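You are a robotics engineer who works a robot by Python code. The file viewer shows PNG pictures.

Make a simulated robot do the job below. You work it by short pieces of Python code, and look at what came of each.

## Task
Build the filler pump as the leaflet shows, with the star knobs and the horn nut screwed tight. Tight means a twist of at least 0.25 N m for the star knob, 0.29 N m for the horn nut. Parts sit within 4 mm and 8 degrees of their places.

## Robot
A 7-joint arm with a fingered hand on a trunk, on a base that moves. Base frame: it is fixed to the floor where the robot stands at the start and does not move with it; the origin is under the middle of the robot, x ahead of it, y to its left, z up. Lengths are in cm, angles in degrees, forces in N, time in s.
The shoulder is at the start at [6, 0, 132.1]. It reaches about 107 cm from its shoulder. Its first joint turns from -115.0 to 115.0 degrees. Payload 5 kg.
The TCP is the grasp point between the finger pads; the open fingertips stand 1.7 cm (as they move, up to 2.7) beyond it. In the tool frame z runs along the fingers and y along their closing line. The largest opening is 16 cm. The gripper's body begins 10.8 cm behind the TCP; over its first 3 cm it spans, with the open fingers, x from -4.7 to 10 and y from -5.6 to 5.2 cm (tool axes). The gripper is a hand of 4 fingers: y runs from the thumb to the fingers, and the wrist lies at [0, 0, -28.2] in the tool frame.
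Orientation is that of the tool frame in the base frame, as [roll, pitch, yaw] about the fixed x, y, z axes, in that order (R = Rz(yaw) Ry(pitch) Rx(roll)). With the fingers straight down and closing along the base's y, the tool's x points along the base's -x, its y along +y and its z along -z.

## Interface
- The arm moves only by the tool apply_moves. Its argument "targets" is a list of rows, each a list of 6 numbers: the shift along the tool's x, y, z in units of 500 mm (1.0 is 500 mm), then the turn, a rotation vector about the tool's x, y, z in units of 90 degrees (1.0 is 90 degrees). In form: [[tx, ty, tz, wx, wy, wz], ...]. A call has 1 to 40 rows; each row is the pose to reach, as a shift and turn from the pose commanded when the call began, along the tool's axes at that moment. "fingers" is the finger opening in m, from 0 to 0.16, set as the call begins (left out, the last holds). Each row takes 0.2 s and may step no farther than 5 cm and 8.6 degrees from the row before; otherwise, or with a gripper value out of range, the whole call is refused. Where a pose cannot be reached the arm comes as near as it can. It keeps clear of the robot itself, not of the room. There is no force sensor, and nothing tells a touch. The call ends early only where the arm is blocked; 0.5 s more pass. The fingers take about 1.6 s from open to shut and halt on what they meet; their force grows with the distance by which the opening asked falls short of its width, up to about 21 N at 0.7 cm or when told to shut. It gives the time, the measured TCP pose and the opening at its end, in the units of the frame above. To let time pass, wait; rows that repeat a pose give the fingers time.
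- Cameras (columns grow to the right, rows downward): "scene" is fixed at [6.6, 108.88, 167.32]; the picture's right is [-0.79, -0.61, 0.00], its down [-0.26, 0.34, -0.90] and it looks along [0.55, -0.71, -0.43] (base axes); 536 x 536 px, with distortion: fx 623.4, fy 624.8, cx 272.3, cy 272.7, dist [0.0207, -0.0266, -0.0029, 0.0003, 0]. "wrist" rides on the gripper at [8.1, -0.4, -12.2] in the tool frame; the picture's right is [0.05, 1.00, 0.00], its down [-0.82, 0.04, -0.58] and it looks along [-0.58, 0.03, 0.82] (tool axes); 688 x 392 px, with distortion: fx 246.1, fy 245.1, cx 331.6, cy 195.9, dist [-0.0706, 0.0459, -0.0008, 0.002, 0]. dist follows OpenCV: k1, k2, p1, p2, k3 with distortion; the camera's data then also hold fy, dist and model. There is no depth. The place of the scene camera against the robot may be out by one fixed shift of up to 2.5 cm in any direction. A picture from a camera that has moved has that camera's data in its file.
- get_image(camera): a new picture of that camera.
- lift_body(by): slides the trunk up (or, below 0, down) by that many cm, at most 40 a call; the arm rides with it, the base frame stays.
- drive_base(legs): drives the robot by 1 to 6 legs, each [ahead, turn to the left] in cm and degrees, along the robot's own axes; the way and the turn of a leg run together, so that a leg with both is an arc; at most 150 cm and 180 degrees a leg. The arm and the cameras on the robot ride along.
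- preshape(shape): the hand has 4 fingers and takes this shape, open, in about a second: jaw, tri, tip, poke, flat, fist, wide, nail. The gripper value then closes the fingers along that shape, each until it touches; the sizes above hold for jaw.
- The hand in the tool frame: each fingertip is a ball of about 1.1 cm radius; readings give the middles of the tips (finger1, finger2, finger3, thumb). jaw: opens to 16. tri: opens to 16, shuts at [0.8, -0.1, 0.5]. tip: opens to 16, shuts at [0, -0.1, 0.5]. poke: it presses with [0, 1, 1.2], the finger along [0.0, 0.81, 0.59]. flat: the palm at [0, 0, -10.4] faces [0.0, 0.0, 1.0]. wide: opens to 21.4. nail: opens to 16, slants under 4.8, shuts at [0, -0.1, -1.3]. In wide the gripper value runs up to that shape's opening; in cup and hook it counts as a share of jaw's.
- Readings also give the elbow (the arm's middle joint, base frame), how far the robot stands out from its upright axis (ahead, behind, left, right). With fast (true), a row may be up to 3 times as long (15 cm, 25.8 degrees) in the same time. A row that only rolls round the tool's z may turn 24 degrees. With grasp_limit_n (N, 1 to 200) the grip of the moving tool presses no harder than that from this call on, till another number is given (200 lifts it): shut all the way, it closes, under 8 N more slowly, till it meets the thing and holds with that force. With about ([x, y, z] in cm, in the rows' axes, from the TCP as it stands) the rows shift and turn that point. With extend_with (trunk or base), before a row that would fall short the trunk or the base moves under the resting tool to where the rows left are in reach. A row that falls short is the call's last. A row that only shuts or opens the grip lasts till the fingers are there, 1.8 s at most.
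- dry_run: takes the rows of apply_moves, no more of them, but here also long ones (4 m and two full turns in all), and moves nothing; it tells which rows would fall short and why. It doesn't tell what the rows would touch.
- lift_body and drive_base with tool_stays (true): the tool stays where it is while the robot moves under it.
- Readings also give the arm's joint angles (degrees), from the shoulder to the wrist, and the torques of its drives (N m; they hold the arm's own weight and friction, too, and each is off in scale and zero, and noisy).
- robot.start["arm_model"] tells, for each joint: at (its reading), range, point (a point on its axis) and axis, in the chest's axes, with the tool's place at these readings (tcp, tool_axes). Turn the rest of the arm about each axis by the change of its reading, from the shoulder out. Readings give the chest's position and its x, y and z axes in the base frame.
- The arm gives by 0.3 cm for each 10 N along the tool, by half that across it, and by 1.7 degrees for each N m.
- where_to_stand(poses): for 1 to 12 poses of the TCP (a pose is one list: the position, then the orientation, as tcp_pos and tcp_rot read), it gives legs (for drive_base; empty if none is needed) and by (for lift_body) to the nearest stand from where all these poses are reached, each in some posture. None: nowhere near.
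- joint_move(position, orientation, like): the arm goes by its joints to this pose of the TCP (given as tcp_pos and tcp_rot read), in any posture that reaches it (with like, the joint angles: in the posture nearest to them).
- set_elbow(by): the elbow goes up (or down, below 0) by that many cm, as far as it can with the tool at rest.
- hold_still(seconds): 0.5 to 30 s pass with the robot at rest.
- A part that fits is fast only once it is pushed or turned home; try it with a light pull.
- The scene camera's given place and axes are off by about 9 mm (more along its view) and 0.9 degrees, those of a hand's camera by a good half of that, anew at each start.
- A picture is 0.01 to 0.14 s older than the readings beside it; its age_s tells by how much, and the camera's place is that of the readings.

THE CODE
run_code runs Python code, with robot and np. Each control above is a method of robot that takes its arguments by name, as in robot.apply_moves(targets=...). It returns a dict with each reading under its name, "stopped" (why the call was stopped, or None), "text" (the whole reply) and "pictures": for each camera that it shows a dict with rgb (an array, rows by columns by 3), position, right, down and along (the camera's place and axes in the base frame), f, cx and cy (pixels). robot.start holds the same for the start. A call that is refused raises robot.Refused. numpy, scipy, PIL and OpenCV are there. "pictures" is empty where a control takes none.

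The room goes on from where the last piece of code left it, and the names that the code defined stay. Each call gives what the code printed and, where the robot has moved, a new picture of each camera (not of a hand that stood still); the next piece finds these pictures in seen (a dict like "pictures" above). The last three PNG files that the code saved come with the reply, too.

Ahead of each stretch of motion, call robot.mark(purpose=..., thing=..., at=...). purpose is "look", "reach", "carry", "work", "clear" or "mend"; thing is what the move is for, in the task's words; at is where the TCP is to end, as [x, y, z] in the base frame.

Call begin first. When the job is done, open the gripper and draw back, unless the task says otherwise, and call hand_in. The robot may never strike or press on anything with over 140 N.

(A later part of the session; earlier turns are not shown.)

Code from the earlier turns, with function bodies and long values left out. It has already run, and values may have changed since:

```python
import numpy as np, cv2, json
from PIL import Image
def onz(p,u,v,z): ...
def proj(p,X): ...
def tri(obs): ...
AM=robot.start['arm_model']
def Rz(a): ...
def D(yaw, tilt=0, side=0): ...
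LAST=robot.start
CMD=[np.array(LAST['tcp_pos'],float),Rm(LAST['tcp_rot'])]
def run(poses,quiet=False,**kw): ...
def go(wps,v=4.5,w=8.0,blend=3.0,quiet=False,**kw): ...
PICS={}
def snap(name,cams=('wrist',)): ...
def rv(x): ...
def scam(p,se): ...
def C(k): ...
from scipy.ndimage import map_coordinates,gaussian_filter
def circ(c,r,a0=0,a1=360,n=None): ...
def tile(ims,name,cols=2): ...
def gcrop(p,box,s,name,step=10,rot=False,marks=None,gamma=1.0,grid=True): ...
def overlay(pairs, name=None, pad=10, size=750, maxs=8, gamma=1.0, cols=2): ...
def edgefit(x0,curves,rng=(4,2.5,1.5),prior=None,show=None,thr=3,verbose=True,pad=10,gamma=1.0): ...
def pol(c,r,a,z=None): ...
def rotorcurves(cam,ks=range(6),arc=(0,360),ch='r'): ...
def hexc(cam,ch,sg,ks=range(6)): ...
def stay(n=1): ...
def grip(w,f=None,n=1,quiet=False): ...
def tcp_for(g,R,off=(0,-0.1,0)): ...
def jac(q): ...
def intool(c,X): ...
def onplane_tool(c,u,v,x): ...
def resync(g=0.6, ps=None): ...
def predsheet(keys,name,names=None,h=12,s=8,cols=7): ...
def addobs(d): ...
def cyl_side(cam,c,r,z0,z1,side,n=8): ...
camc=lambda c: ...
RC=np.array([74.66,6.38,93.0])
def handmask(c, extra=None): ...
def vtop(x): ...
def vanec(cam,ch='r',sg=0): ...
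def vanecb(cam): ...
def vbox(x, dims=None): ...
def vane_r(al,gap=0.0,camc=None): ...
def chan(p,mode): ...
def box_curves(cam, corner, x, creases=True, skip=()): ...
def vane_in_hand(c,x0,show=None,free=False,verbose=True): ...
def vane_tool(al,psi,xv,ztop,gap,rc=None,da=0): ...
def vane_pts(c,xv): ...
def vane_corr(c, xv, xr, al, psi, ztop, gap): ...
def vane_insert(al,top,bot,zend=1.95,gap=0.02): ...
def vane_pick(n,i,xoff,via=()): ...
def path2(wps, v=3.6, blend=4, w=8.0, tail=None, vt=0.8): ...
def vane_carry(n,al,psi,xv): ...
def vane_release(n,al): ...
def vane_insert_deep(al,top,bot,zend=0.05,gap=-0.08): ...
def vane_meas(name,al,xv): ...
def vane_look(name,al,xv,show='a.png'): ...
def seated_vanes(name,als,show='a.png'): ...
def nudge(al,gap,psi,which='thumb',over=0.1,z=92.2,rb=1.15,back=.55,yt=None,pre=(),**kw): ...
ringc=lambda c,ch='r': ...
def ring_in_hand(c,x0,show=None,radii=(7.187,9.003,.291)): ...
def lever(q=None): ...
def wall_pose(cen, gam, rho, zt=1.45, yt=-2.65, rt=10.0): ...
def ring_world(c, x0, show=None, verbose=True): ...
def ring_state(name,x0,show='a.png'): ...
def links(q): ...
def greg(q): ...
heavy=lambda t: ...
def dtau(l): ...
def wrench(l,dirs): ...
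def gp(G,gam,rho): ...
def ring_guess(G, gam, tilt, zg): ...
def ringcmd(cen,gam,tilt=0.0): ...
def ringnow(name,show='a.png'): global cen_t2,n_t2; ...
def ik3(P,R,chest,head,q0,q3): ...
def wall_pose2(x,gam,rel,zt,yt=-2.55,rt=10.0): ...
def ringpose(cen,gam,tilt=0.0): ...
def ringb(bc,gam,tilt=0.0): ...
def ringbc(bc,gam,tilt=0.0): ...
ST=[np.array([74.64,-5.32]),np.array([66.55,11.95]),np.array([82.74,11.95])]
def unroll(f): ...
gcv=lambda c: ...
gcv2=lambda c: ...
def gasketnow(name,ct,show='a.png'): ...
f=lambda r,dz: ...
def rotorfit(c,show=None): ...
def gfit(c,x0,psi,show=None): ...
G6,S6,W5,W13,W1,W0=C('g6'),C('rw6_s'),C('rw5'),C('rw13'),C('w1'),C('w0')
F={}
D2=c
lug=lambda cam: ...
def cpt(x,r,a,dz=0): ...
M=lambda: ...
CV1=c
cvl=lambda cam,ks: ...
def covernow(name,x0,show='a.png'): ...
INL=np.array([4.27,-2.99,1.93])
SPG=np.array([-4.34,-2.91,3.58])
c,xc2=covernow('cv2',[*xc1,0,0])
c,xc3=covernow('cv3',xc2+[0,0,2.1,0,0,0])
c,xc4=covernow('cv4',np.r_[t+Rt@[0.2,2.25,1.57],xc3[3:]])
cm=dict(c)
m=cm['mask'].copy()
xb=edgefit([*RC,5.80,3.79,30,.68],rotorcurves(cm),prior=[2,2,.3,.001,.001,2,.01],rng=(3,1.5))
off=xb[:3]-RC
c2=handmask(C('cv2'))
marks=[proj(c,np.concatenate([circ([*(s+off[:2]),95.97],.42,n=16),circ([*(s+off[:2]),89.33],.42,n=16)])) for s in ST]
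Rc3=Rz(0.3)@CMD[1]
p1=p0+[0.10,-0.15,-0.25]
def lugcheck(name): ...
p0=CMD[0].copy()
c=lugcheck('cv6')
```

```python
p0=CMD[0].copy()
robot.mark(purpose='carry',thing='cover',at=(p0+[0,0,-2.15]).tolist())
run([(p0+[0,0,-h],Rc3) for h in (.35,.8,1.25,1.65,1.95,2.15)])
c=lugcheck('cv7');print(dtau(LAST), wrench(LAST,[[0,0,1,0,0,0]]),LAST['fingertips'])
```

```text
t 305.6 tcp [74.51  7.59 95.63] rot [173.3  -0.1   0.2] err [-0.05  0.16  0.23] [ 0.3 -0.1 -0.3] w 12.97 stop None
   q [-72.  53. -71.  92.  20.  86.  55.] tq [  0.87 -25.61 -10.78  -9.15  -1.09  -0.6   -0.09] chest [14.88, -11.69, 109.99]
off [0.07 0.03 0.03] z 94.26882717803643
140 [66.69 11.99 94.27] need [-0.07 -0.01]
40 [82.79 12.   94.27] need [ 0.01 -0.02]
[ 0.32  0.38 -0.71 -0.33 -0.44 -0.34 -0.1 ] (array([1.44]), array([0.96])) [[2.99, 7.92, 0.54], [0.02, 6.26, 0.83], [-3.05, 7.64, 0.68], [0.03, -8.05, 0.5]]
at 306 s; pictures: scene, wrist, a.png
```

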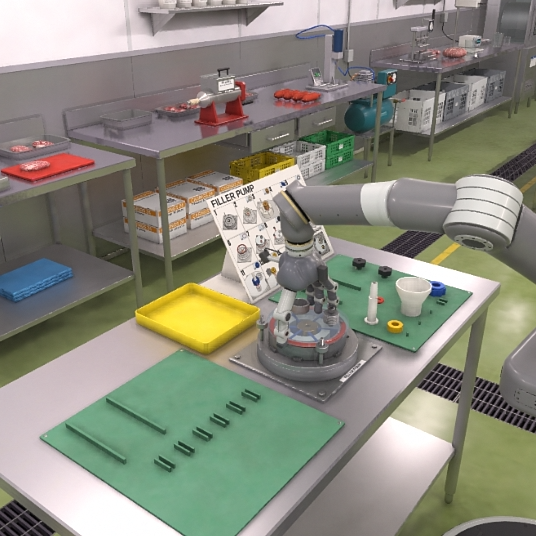

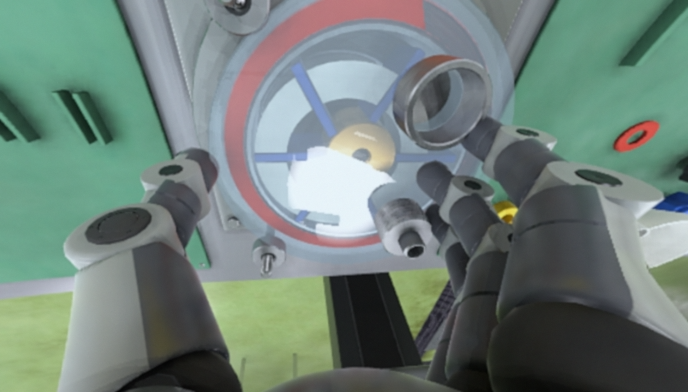

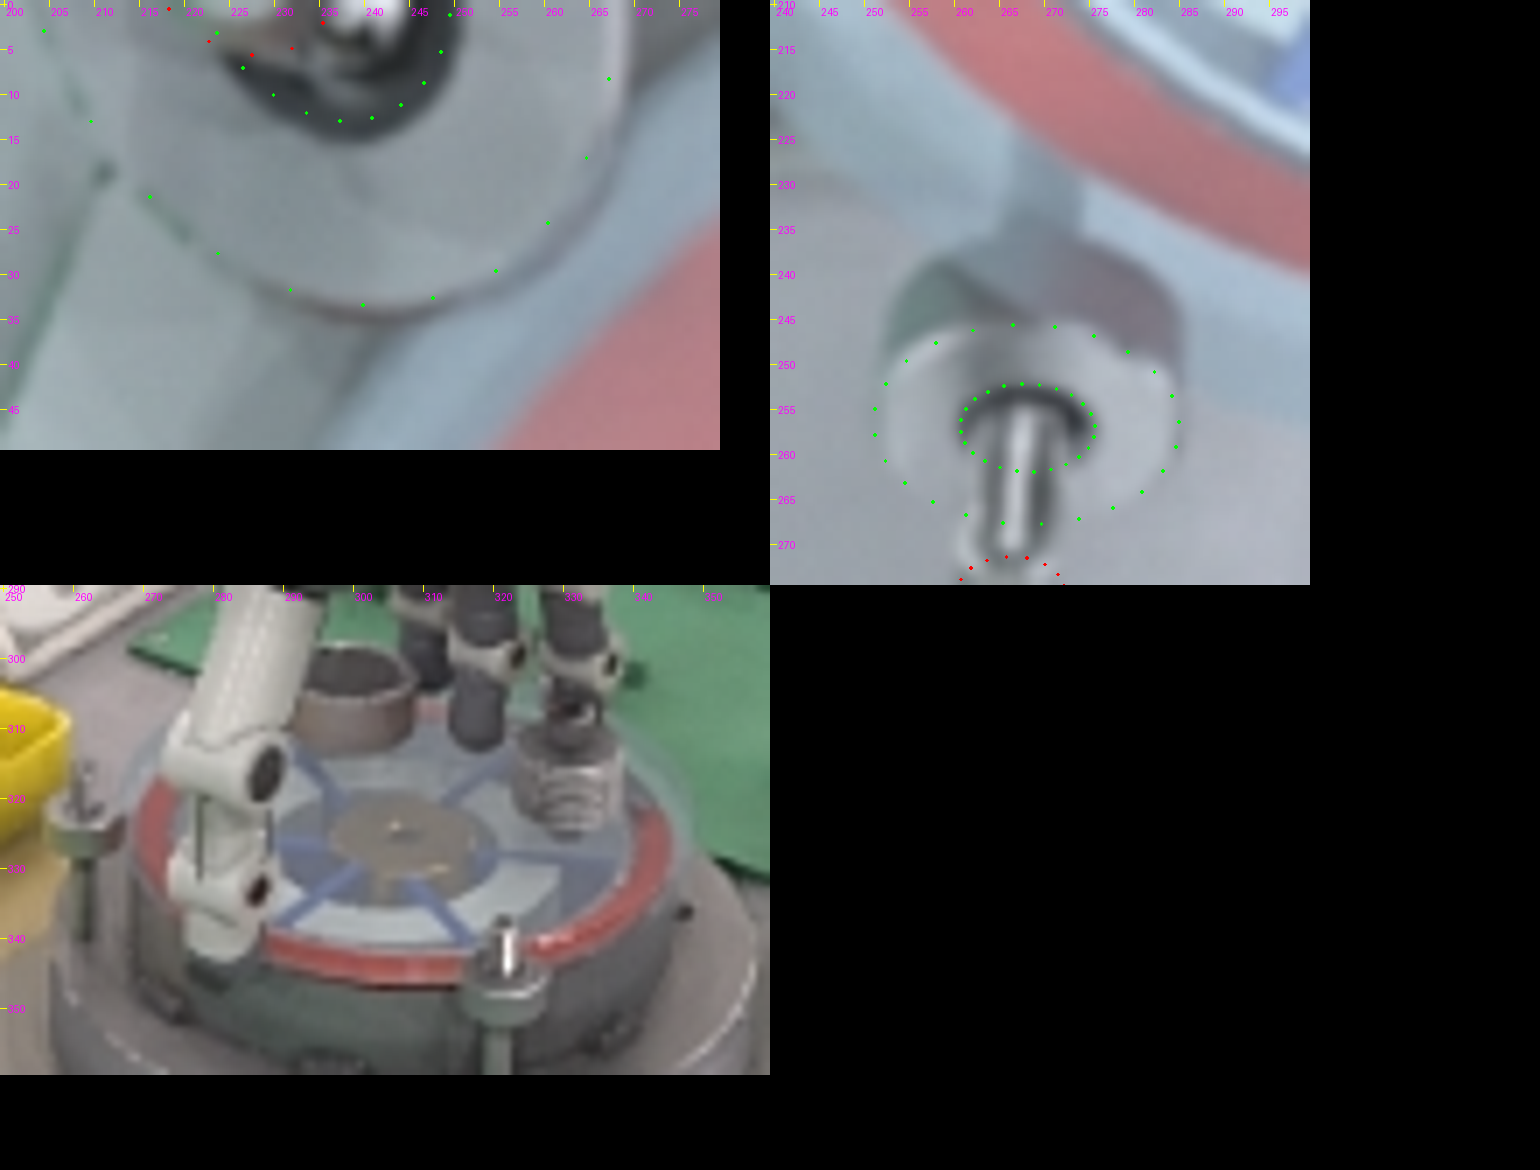

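```python
print(AM['range'],LAST["joints allow a turn about the tool's z of"],LAST['joint angles'])
CV3=C('cv3');CV2=C('cv2')
ims=[]
for cam,k in ((D2,'k1'),(CV1,'k1'),(CV3,'k3'),(W13,'k1'),(C('rw10'),'k2'),(C('cv4'),'k1'),(S6,'k3'),(D2,'k2'),(D2,'k3')):
    u,v=proj(cam,F[k][0]-[0,0,1])[0];s=35 if cam is not S6 else 14
    ims.append(gcrop(cam,(u-s,v-s,u+s,v+s),240/s,None,10,gamma=0.6))
tile(ims,'a.png',3)
```

```text
[[-112.0, 112.0], [-18.0, 155.0], [-147.0, 147.0], [2.0, 147.0], [-164.0, 164.0], [-164.0, 164.0], [-172.0, 172.0]] [180.0, -270.0] [-72.2, 53.1, -71.0, 91.9, 20.0, 86.1, 54.7]
at 306 s; pictures: a.png
```

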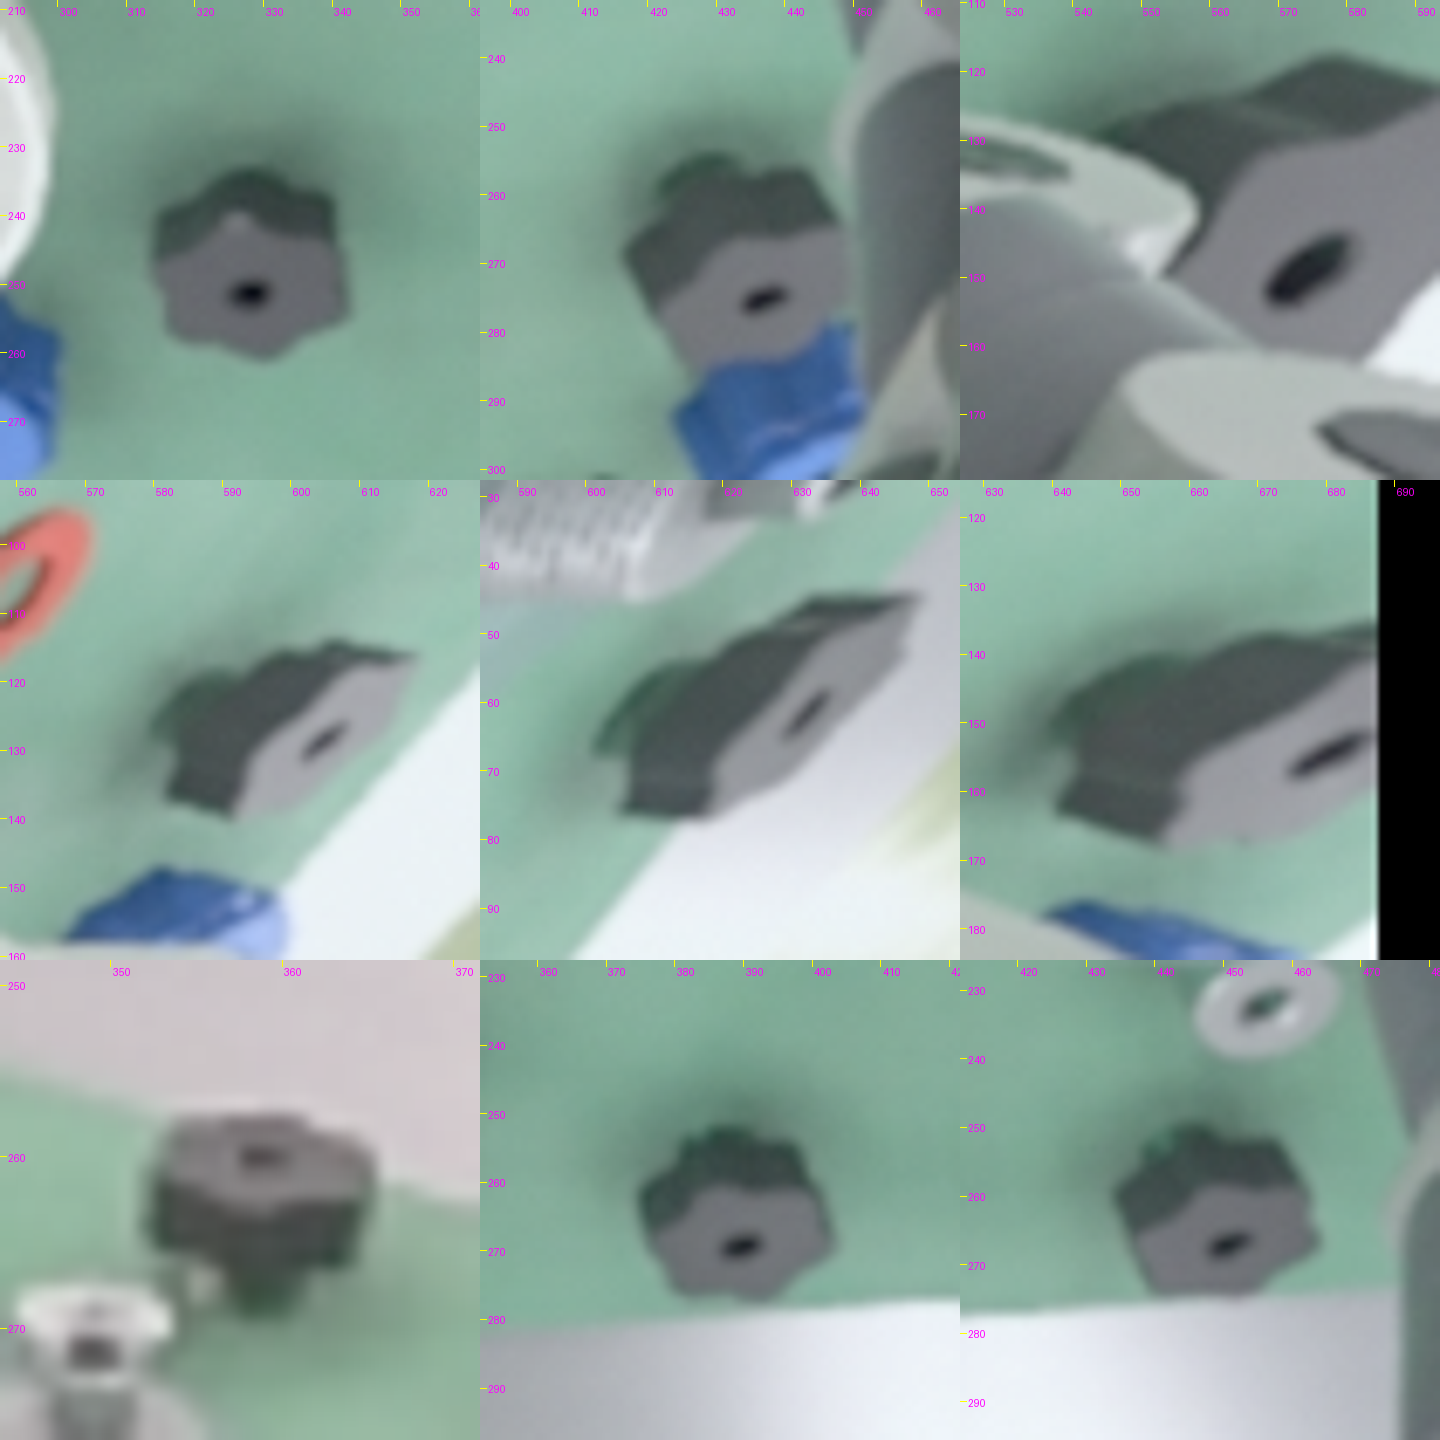

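```python
KP={}
for k,views in dict(k1=[(D2,327.7,251.4),(CV1,436.8,275),(W13,603.7,128.7),(C('cv4'),680.5,154.5),(W5,523,115.5)],k2=[(D2,389.8,269.3),(C('rw10'),632.3,61.5),(G6,369.7,344.3),(W5,567.5,64)],k3=[(D2,451,267),(CV3,574.5,149),(S6,358.8,260),(G6,412.7,343.3)]).items():
    KP[k],e=tri(views);print(k,KP[k],np.round(e,2))
def star(c,r0,a,ph,n=72):
    th=np.arange(n)*360/n;r=r0+a*np.cos(np.radians(6*(th-ph)))
    return np.array(c,float)+np.stack([r*np.cos(np.radians(th)),r*np.sin(np.radians(th)),0*r],1)
KX={}
for k in KP:
    best=None
    for ph in range(0,60,10):
        x=edgefit([*KP[k],1.9,.15,ph],[(D2,lambda x:star(x[:3],x[3],x[4],x[5]),'g',0)],prior=[.1,.1,.001,.3,.1,30],rng=(1.5,1.2),verbose=False)
        uv=proj(D2,star(x[:3],x[3]-.1,x[4],x[5]));im=D2['rgb'].astype(float)
        sc=np.std([map_coordinates(im[...,1],[uv[:,1],uv[:,0]],order=1)])
        if x[4]>0.05 and(best is None or sc<best[0]): best=(sc,x)
    KX[k]=best[1];print(k,best)
overlay([(D2,[star(x[:3],*x[3:]),star(x[:3]-[0,0,1.5],*x[3:],n=36)]) for x in KX.values()]+[(W13,[star(KX['k1'][:3],*KX['k1'][3:]),star(KX['k1'][:3]-[0,0,1.5],*KX['k1'][3:]),circ([*KP['k1'][:2],85.45],1.0,n=20)])],'a.png',gamma=.6,maxs=14)
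```

```text
k1 [ 70.2  -37.05  87.99] [0.05 0.05 0.14 0.24 0.4 ]
k2 [ 78.78 -41.41  88.34] [0.03 0.11 0.05 0.07]
k3 [ 87.62 -41.92  88.33] [0.05 0.06 0.09 0.11]
Traceback (most recent call last):
  File "code17", line 43, in edgefit
    x=np.array(x0,float);chs=[gaussian_filter(chan(c[0],c[2]),0.5) for c in curves]
                                              ~~~~^^^^^^^^^^^
  File "code45", line 5, in chan
    return _chan2(p,mode)
  File "code40", line 13, in chan
    return p['rgb'][...,2].astype(float) if mode=='b' else _chan(p,mode)
                                                           ~~~~~^^^^^^^^
  File "code16", line 5, in chan
    return {'lum':(R+G+B)/3,'r':R,'green':(G-(R+B)/2)/s*600,'red':(R-G)/s*400,'blue':(B-(R+G)/2)/s*400,'yel':((R+G)/2-B)/s*400,'rg':R-G,'br':B-R,'rb':R-B}[mode]
           ~~~~~~~~~~~~~~~~~~~~~~~~~~~~~~~~~~~~~~~~~~~~~~~~~~~~~~~~~~~~~~~~~~~~~~~~~~~~~~~~~~~~~~~~~~~~~~~~~~~~~~~~~~~~~~~~~~~~~~~~~~~~~~~~~~~~~~~~~~~~~~~^^^^^^
KeyError: 'g'
at 306 s; pictures: none, as the robot has not moved
```

```python
def starcurves(cam,P):
    # top face: silhouette on the far side (against the mat), light/dark edge on the near side
    az=np.degrees(np.arctan2(*(cam['position']-P)[1::-1]))
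    def part(a0,a1):
        th=np.arange(a0,a1,5.)
        def f(x):
            r=x[3]+x[4]*np.cos(np.radians(6*(th-x[5])));return x[:3]+np.stack([r*np.cos(np.radians(th)),r*np.sin(np.radians(th)),0*r],1)
        return f
    return [(cam,part(az-70,az+70),'r',-1),(cam,part(az+85,az+275),'green',1)]
KX={}
for k,cams in dict(k1=[D2,handmask(W13),handmask(W5),handmask(C('cv4')),handmask(C('rw10'))],k2=[D2,handmask(W5),handmask(C('rw10')),handmask(G6)],k3=[D2,handmask(CV3),handmask(G6)]).items():
    res=[]
    for ph in range(0,60,15):
        x=edgefit([*KP[k][:2],88.3,1.95,.12,ph],sum([starcurves(cam,KP[k]) for cam in cams],[]),prior=[.5,.5,.5,.3,.1,60],rng=(2.5,1.5,1.5),verbose=False,thr=2)
        if x[4]<0: x[4]*=-1;x[5]+=30
        x[5]%=60;res.append(x)
    print(k,np.array(res));KX[k]=max(res,key=lambda x:x[4])
overlay([(D2,[star(x[:3],*x[3:]),star(x[:3]-[0,0,1.5],*x[3:],n=36)]) for x in KX.values()]+[(W13,[star(KX['k1'][:3],*KX['k1'][3:]),star(KX['k1'][:3]-[0,0,1.5],*KX['k1'][3:]),circ([*KX['k1'][:2],85.45],1.0,n=20)])],'a.png',gamma=.6,maxs=14)
```

```text
k1 [[ 70.36 -36.64  88.34   1.78   0.12  34.57]
 [ 70.36 -36.64  88.34   1.78   0.12  34.59]
 [ 70.36 -36.64  88.34   1.78   0.12  34.73]
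 [ 70.36 -36.64  88.34   1.78   0.12  34.66]]
k2 [[ 78.76 -41.28  88.32   1.73   0.11  51.43]
 [ 78.76 -41.27  88.32   1.73   0.11  51.36]
 [ 78.76 -41.28  88.32   1.73   0.11  51.38]
 [ 78.76 -41.28  88.31   1.74   0.11  51.55]]
k3 [[ 87.6  -41.79  88.3    1.74   0.11  47.48]
 [ 87.55 -41.71  88.36   1.73   0.11  50.59]
 [ 87.55 -41.71  88.36   1.73   0.11  50.65]
 [ 87.6  -41.79  88.3    1.74   0.11  47.57]]
at 306 s; pictures: a.png
```

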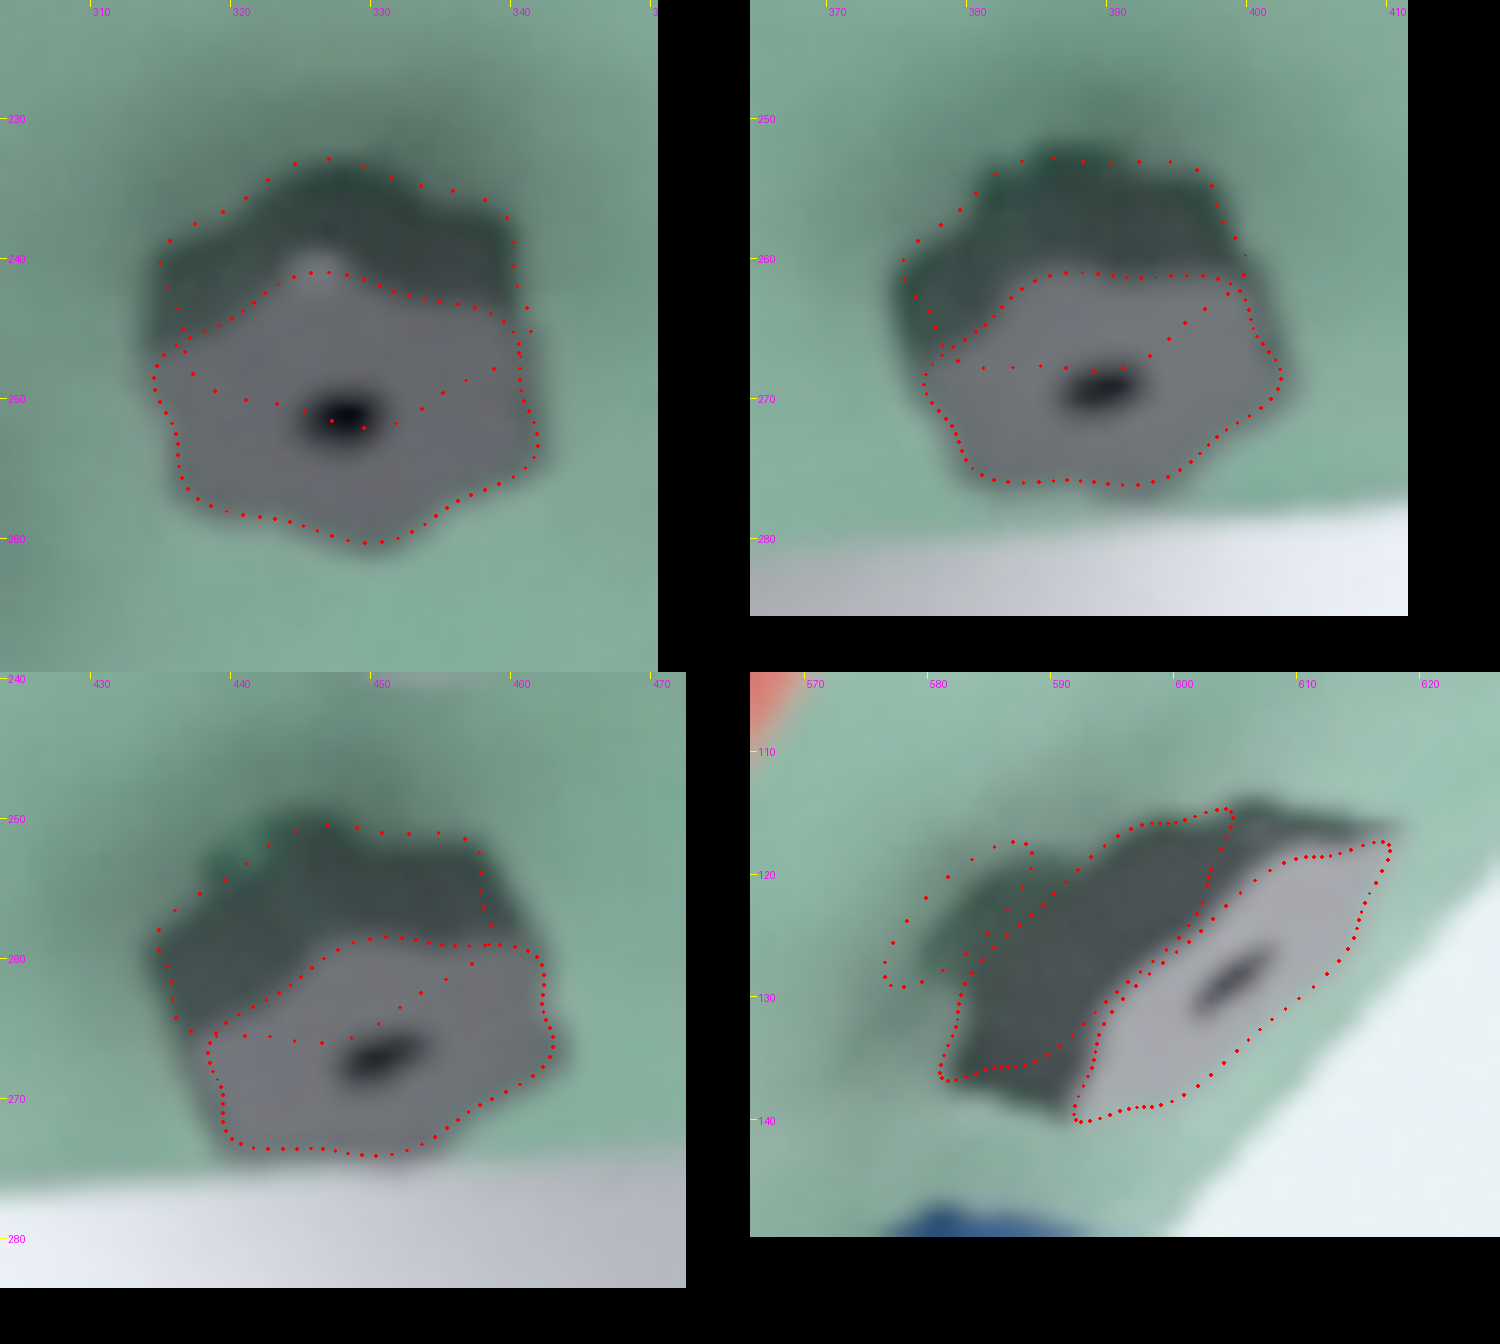

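```python
SC=C('d2_s');SC=C('cv4_s')
p,e=tri([(D2,251.5,225.5),(CV1,363.5,353),(G6,279.5,342.5),(W1,226.5,122)]);print(p,e)
xf=edgefit([*p,4.7],[(cam,lambda x:circ(x[:3],x[3],*ar),'r',-1) for cam,ar in ((D2,(150,400)),(CV1,(90,270)),(handmask(G6),(180,360)),(W1,(250,470)))],prior=[1,1,1,1],rng=(5,3,1.5))
xfb=edgefit([*xf[:2],85.45,1.7],[(D2,lambda x:circ(x[:3],x[3],0,150),'r',-1),(CV1,lambda x:circ(x[:3],x[3],-70,70),'r',-1)],prior=[1,1,.01,1],rng=(5,3,1.5))
pn,e=tri([(D2,282,273.7),(W0,272.6,183.7),(W1,157.5,107)]);print('nut',pn,e)
overlay([(cam,[circ(xf[:3],xf[3]),circ(xfb[:3],xfb[3],n=30),circ([*xfb[:2],88],xfb[3],n=30)]) for cam in (D2,CV1,SC)]+[(D2,[circ(pn,2.3,n=30),circ(pn,1.0,n=12),circ([*pn[:2],85.45],2.5,n=30)])],'a.png')
```

```text
[ 63.69 -27.35  93.19] [0.17769245293835453, 0.09261117796179212, 0.20512018871627116, 0.1834023985112501]
fit [63.763, -27.353, 93.538, 4.554] n [41, 43, 31, 40] med 0.16
fit [63.722, -27.353, 85.452, 2.552] n [30, 28] med 0.07
nut [ 63.07 -41.23  87.96] [0.07977748612395481, 0.03546912505099207, 0.051969296587165675]
at 306 s; pictures: a.png
```

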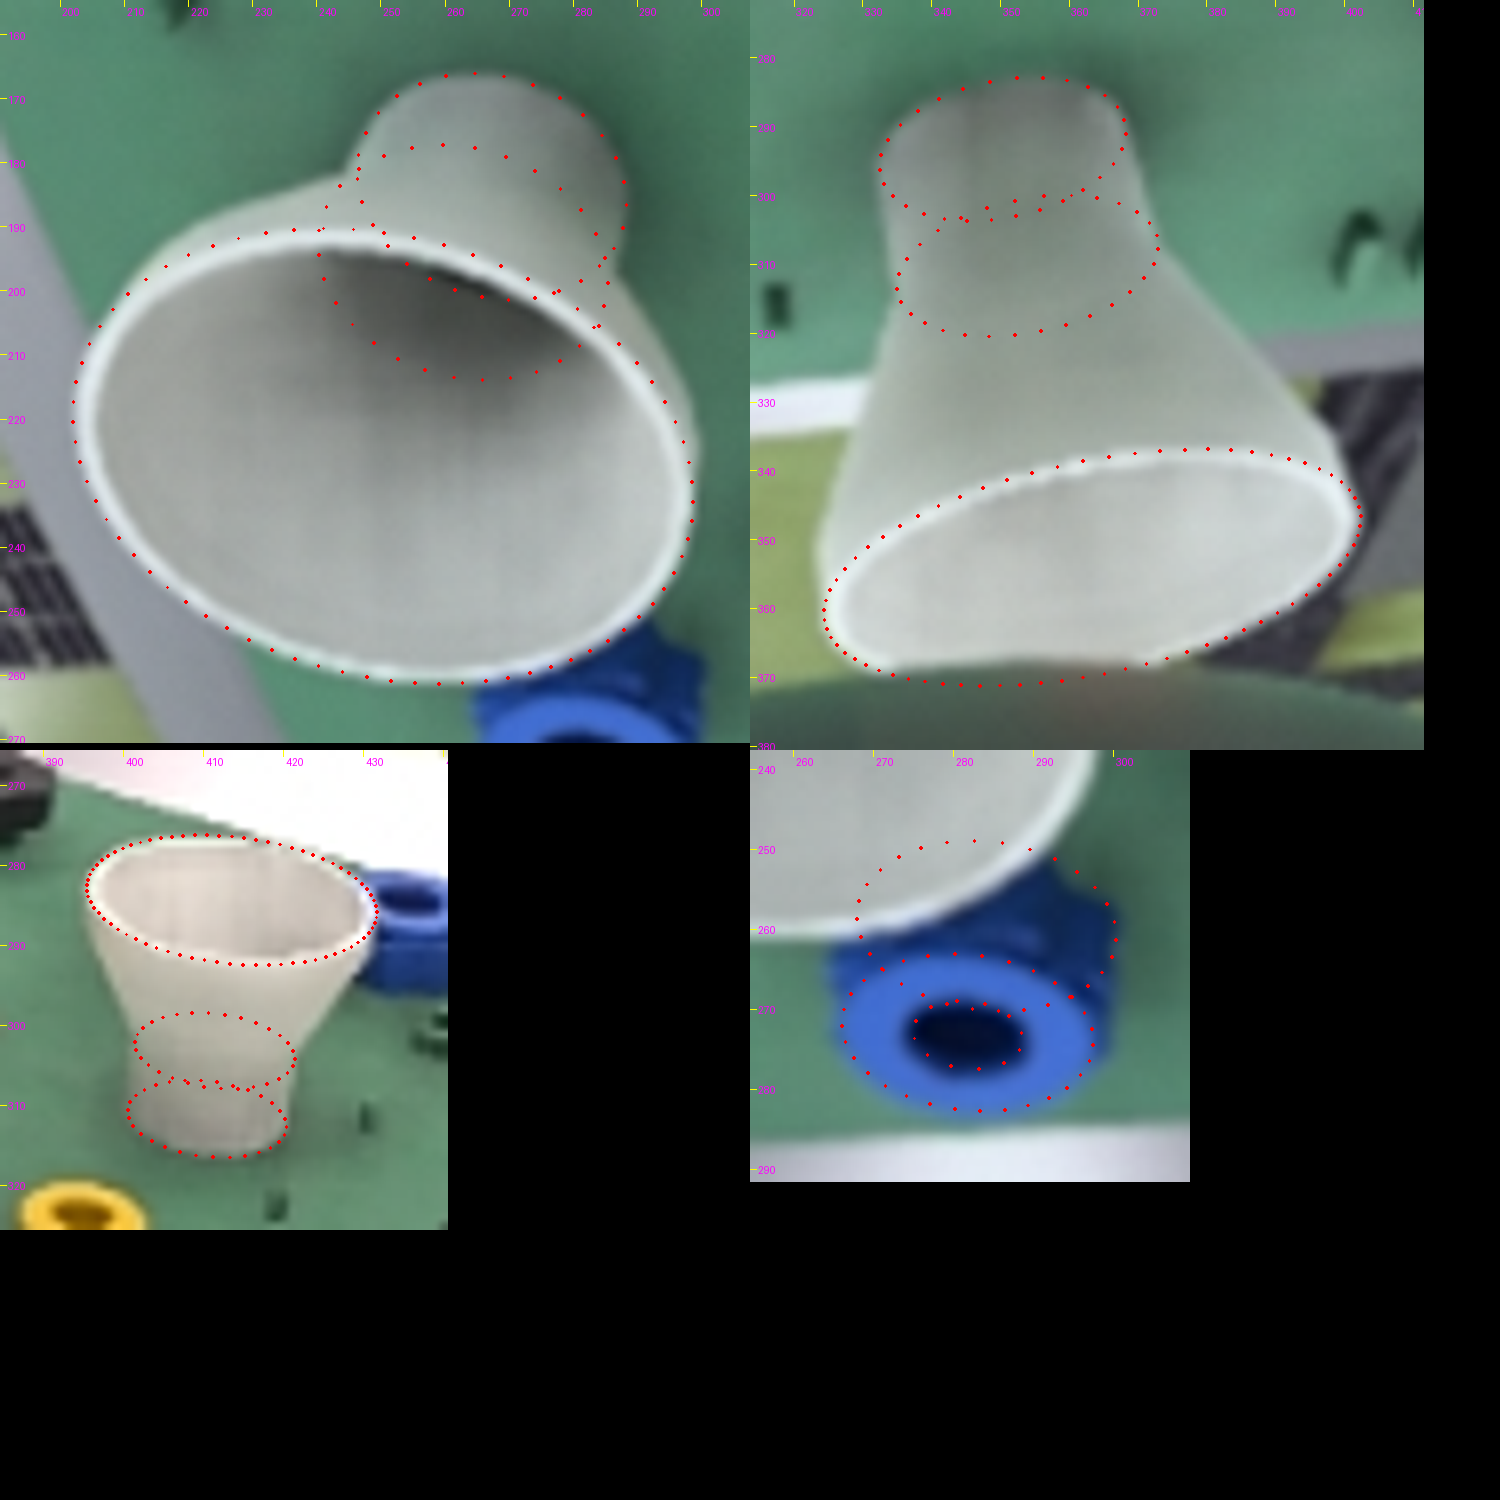

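```python
p0=CMD[0].copy()
robot.mark(purpose='clear',thing='cover',at=(p0+[0,0,5]).tolist())
run([(p0,Rc3),(p0+[0,0,.1],Rc3),(p0+[0,0,.8],Rc3),(p0+[0,0,2.4],Rc3),(p0+[0,-.3,4.6],Rc3)],fingers=0.152)
snap('cv8',('wrist','scene'))
K=KX['k3'];PK=np.array([87.58,-41.75,88.15])
robot.mark(purpose='reach',thing='star knob',at=(PK+[0,0,4.2]).tolist())
go([(np.array([76,2,102]),D(12)),(np.array([86.5,-37,99]),D(100)),(PK+[0,0,6.5],D(109)),(PK+[0,0,4.2],D(109))],v=4.2,w=8.2,blend=3.5,fingers=0.056)
def knobfit(c,x0,show='a.png',prior=[1,1,.02,.001,.001,20]):
    x=edgefit(x0,starcurves(c,np.array(x0[:3])),prior=prior,rng=(4,2.5,1.5),thr=2,show=show,gamma=.6);return x
snap('k1a',('wrist','scene'));c=handmask(C('k1a'))
xk=knobfit(c,[*PK[:2],88.33,1.78,.13,49]);print(LAST['fingertips'],c['tool'][0])
Image.fromarray(PICS['cv8']['rgb']).resize((1376,784),Image.BICUBIC).save('/tmp/b.png')
```

```text
t 308.1 tcp [ 74.54   7.22 100.04] rot [173.1   0.1   0.5] err [-0.02  0.09  0.04] [ 0.1  0.1 -0. ] w 15.17 stop None
   q [-72.  50. -74.  89.  15.  92.  53.] tq [  0.25 -25.94 -10.47  -9.6   -0.79  -0.17   0.05] chest [14.83, -11.58, 110.09]
t 312.4 tcp [ 87.57 -41.79  92.32] rot [-180.    -0.3  109. ] err [-0.01 -0.04 -0.03] [ 0.28  0.1  -0.  ] w 5.63 stop None
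   q [  6.  60. -32.  51.   2.  90. -82.] tq [  0.24 -36.55  -4.71 -11.89  -0.3   -0.11   0.02] chest [14.84, -11.65, 110.17]
fit [87.606, -41.843, 88.493, 1.78, 0.131, 51.062] n [18, 38] med 0.23
[[2.99, 3.72, 0.58], [-0.09, 3.93, 0.7], [-2.95, 3.79, 0.61], [-0.02, -4.11, 0.47]] [ 87.58 -41.75  92.22]
at 312 s; pictures: scene, wrist, a.png, b.png
```

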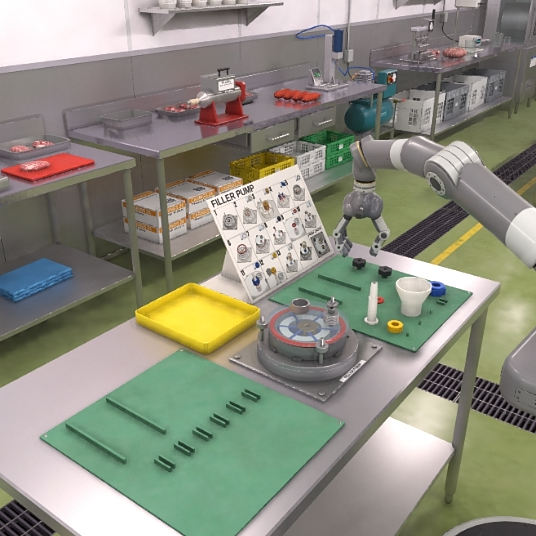

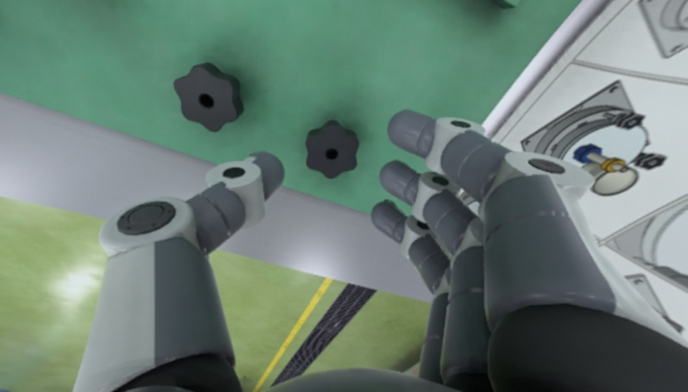

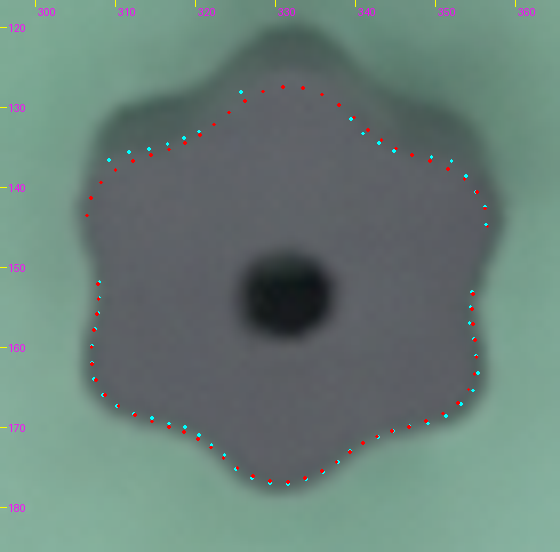

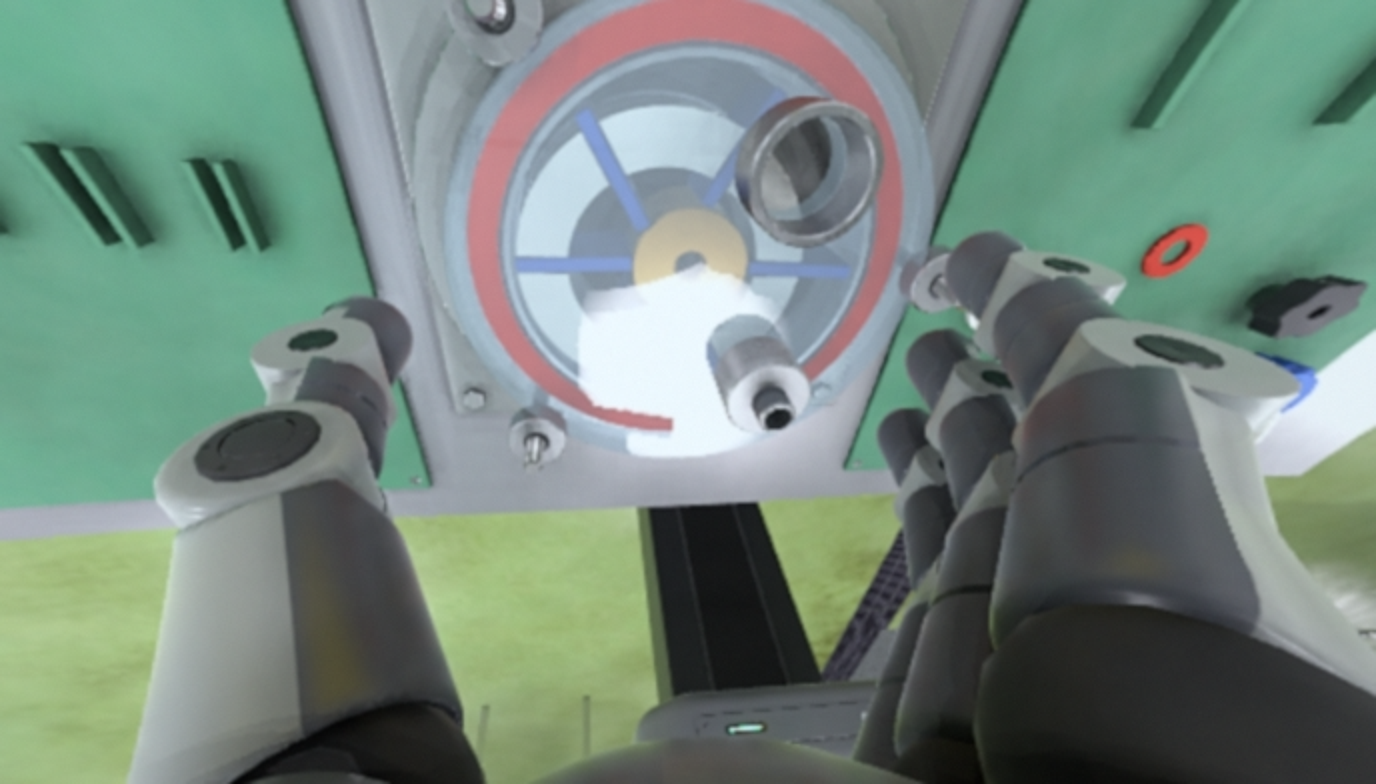

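```python
xk=edgefit([*PK[:2],88.33,1.8,.15,50],starcurves(c,PK),prior=[1,1,.0001,.3,.3,20],rng=(3,1.5),thr=1.5)
hole=lambda c:[(c,lambda x:circ(x[:3],x[3],n=24),'r',1)]
xh=edgefit([*xk[:3],.42],hole(c),prior=[1,1,.0001,.3],rng=(3,1.5))
xh2=edgefit([*KX['k2'][:2],88.33,.42],hole(c),prior=[1,1,.0001,.3],rng=(3,1.5))
xk2=edgefit([*xh2[:3],1.8,.15,51],starcurves(c,xh2[:3]),prior=[1,1,.0001,.3,.3,20],rng=(3,1.5),thr=1.5)
c8=handmask(C('cv8'))
cm=dict(c8);m=cm['mask'].copy();m[130:245,285:400]=True;m[45:130,365:445]=True;cm['mask']=m
xb=edgefit([*RC,5.80,3.79,30,.68],rotorcurves(cm),prior=[2,2,.3,.001,.001,2,.01],rng=(3,1.5))
T=lambda x,X:X@(Rz(x[3])).T+x[:3]
cv=[(c8,lambda x,a=a:T(x,circ(pol([0,0,0],10.5,a),1.315,n=36)),'r',0) for a in (140,40,270)]+[(c8,lambda x,r=r:T(x,circ(INL,r,n=36)),'r',s) for r,s in ((2.197,0),(1.787,1))]+[(c8,lambda x:T(x,circ(SPG,.52,n=16)),'r',1)]
xcs=edgefit([74.68,5.16,94.27,0],cv,prior=[1,1,1,5],rng=(3,1.5),show='a.png')
```

```text
fit [87.628, -41.889, 88.33, 1.815, 0.162, 50.516] n [22, 38] med 0.26
fit [87.641, -41.911, 88.33, 0.424] n [24] med 0.01
fit [78.812, -41.447, 88.33, 0.434] n [24] med 0.23
fit [78.836, -41.429, 88.33, 1.804, 0.165, 50.734] n [28, 37] med 0.13
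fit [74.727, 6.352, 93.073, 5.8, 3.791, 29.952, 0.686] n [29, 25, 6, 6, 6, 6, 0, 0, 0, 0, 0, 0, 3, 1] med 0.16
fit [74.724, 5.121, 94.335, -0.18] n [34, 15, 18, 31, 25, 16] med 0.34
at 312 s; pictures: a.png
```

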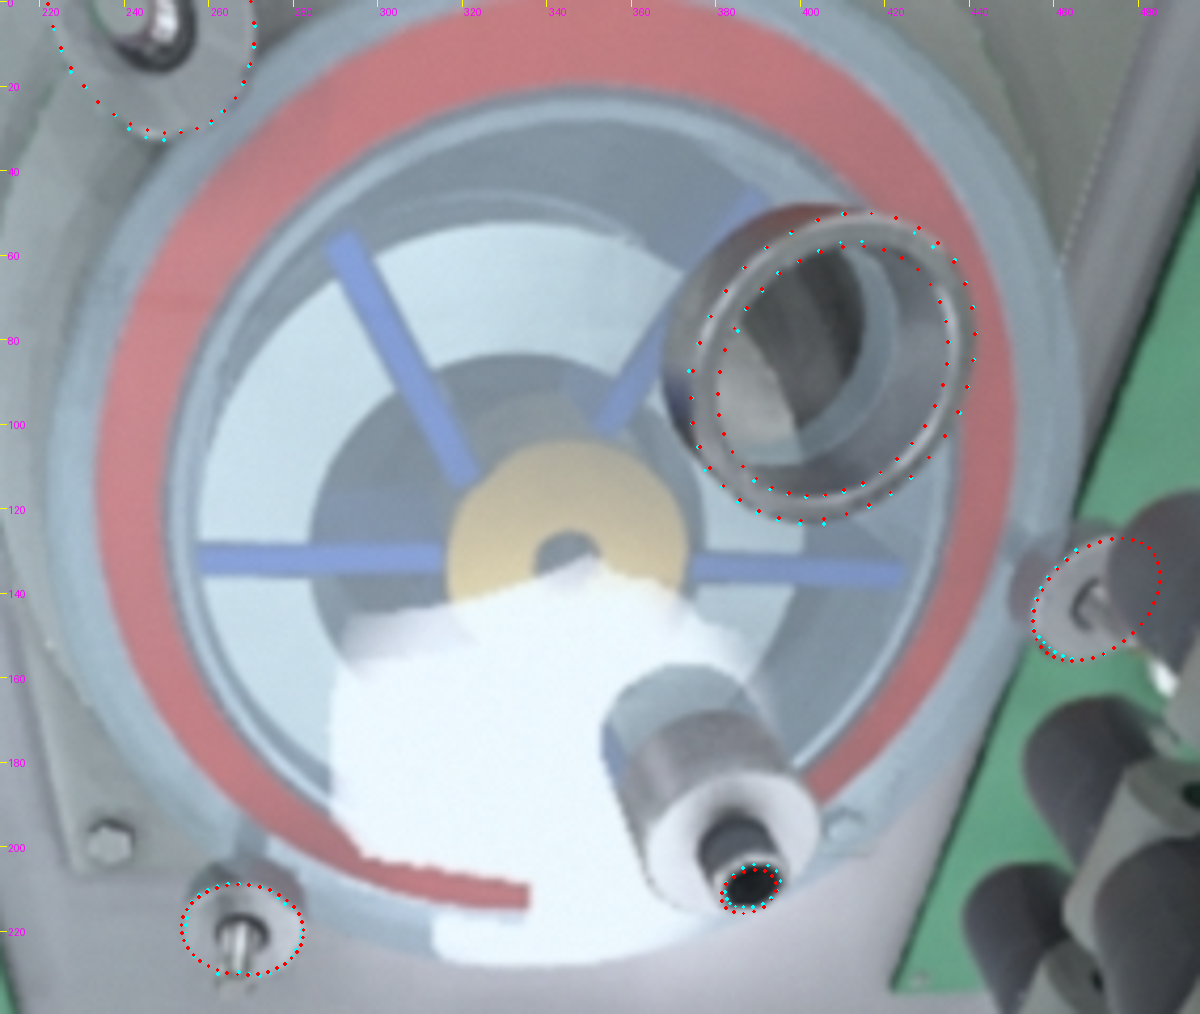

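```python
KOFF=np.array([0,-0.1,0])
def kpose(xy,z,psi): return np.array([*xy[:2],z])-D(psi)@KOFF,D(psi)
P,R=kpose([87.635,-41.9],88.15,110.5)
robot.mark(purpose='reach',thing='star knob',at=P.tolist())
run(path2([(P+[0,0,1.3],R),(P,R)],v=1.8,blend=1.2,vt=0.45))
grip(1.9,200,n=2)
snap('k1b');c=handmask(C('k1b'));t,Rt=c['tool']
xh=edgefit([87.635,-41.9,88.33,.424],hole(c),prior=[1,1,.0001,.3],rng=(5,3,1.5));print(Rt.T@(xh[:3]-t))
robot.mark(purpose='carry',thing='star knob',at=[*ST[0],99.5])
run([(P+[0,0,h],R) for h in (.4,1.3,2.4,3.2)])
snap('k1c',('wrist','scene'));print(LAST['fingertips'])
tile([gcrop(PICS[k],(270,110,410,240),5.3,None,10,gamma=.6) for k in ('k1b','k1c')],'a.png',2)
```

```text
t 313.9 tcp [ 87.85 -41.76  88.17] rot [-179.9    0.3  110.6] err [0.12 0.1  0.02] [-0.32 -0.01  0.1 ] w 5.63 stop None
   q [  6.  62. -31.  53.   4.  84. -81.] tq [  0.77 -37.4   -4.71 -12.33  -0.27  -0.13   0.03] chest [14.87, -11.66, 110.17]
t 315.4 tcp [ 87.8  -41.75  88.32] rot [-179.9    0.3  110.6] err [0.07 0.11 0.17] [-0.32 -0.01  0.1 ] w 2.72 stop None
   q [  6.  62. -31.  53.   4.  84. -81.] tq [  0.47 -36.7   -4.57 -11.79  -0.31  -0.03  -0.02] chest [14.84, -11.66, 110.17]
   tips [[3.06, 1.48, 0.35], [0.02, 3.12, 0.65], [-2.96, 1.43, 0.24], [0.1, -2.19, 0.19]]
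fit [87.635, -41.9, 88.33, 0.424] n [0] med 0.0
[-0.1  -0.17 -0.12]
t 316.7 tcp [ 87.74 -41.74  91.46] rot [-180.    -0.3  110.6] err [0.01 0.12 0.11] [0.28 0.11 0.1 ] w 2.41 stop None
   q [  6.  60. -31.  51.   1.  89. -82.] tq [  1.09 -36.2   -4.42 -12.57  -0.37   0.04  -0.05] chest [14.85, -11.65, 110.17]
[[2.98, 1.39, 0.3], [-0.01, 3.1, 0.78], [-3.02, 1.37, 0.22], [0.03, -2.3, 0.27]]
at 317 s; pictures: scene, wrist, a.png
```

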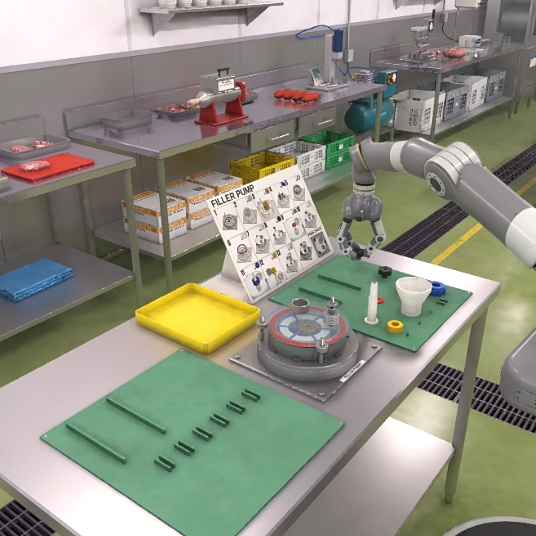

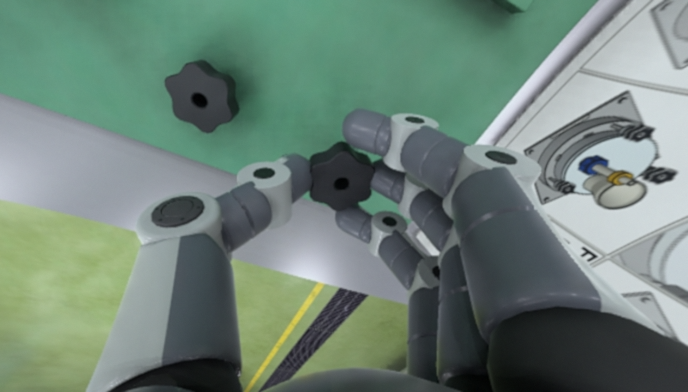

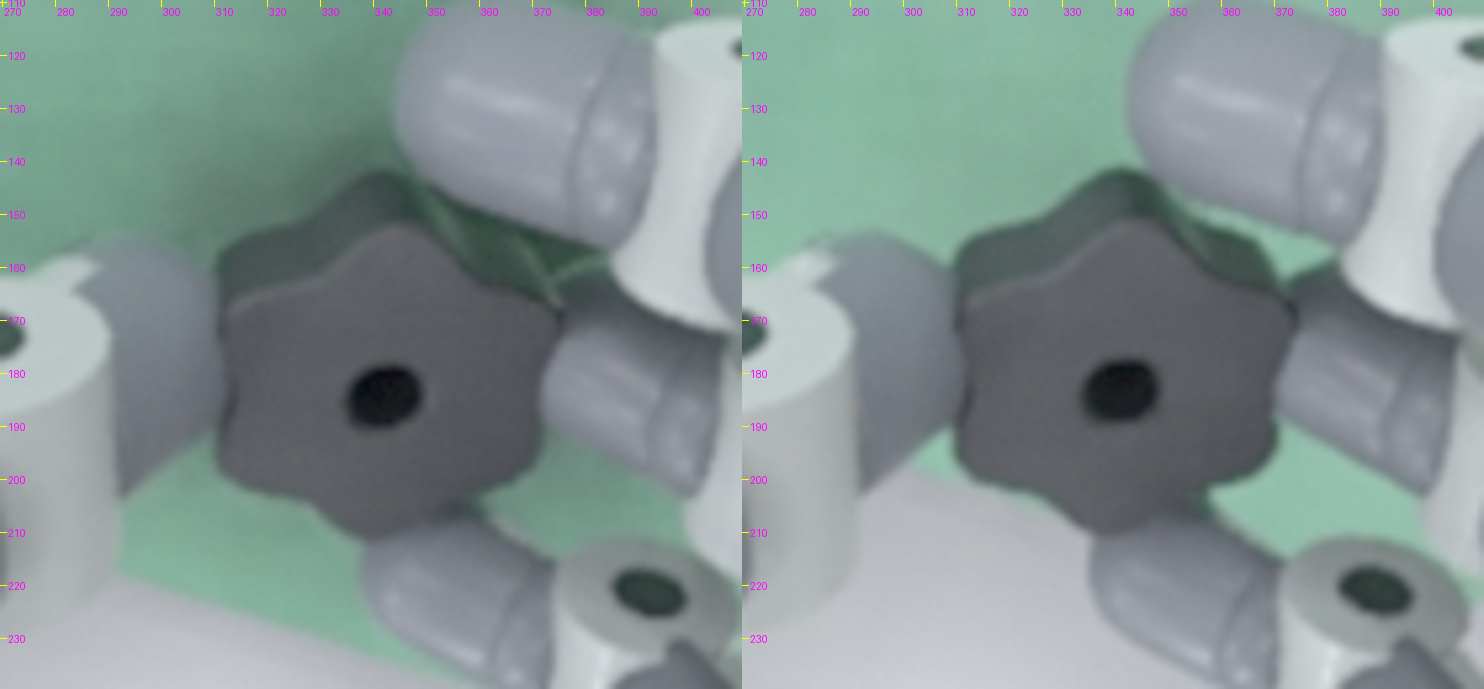

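```python
def knob_in_hand(c,x0,show='a.png',pr=[1,1,1,6,6,10]):
    # x: top centre in tool axes, tilt about tool x,y (deg), lobe phase
    t,Rt=c['tool']
    def part(a0,a1,dz,st=4.):
        th=np.arange(a0,a1,st)
        def f(x):
            r=1.81+.165*np.cos(np.radians(6*(th-x[5])))
            X=np.stack([r*np.cos(np.radians(th)),-r*np.sin(np.radians(th)),0*r+dz],1)
            return (X@rv([x[3],x[4],0]).T+x[:3])@Rt.T+t
        return f
    hl=lambda x:((circ([0,0,0],.424,n=24)*[1,-1,1])@rv([x[3],x[4],0]).T+x[:3])@Rt.T+t
    cc={k:v for k,v in c.items() if k!='mask'}
    cv=[(cc,hl,'r',1),(cc,part(-55,58,0),'r',-1),(cc,part(-60,60,KH),'lum',1),(cc,part(105,185,0),'lum',1),(cc,part(222,256,0),'lum',1)]
    x=edgefit(x0,cv,prior=pr,rng=(4,2.5,1.5),thr=1.5,show=show,gamma=.6);return x
KH=1.4
c=C('k1c');t,Rt=c['tool']
u=onz(c,341.3,183.3,t[2]-0.05);print(Rt.T@(u-t))
xkh=knob_in_hand(c,[*(Rt.T@(u-t)),0,0,0])
cb=C('k1b');knob_in_hand(cb,xkh,None);print(cb['tool'][0])
```

```text
[-0.24  0.58  0.05]
fit [0.011, 0.509, -0.389, 2.156, -0.332, 0.662] n [24, 29, 30, 20, 9] med 0.19
fit [-0.005, 0.568, -0.454, 3.076, -0.058, 0.554] n [24, 29, 18, 20, 9] med 0.21
[ 87.76 -41.75  88.21]
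at 317 s; pictures: a.png
```

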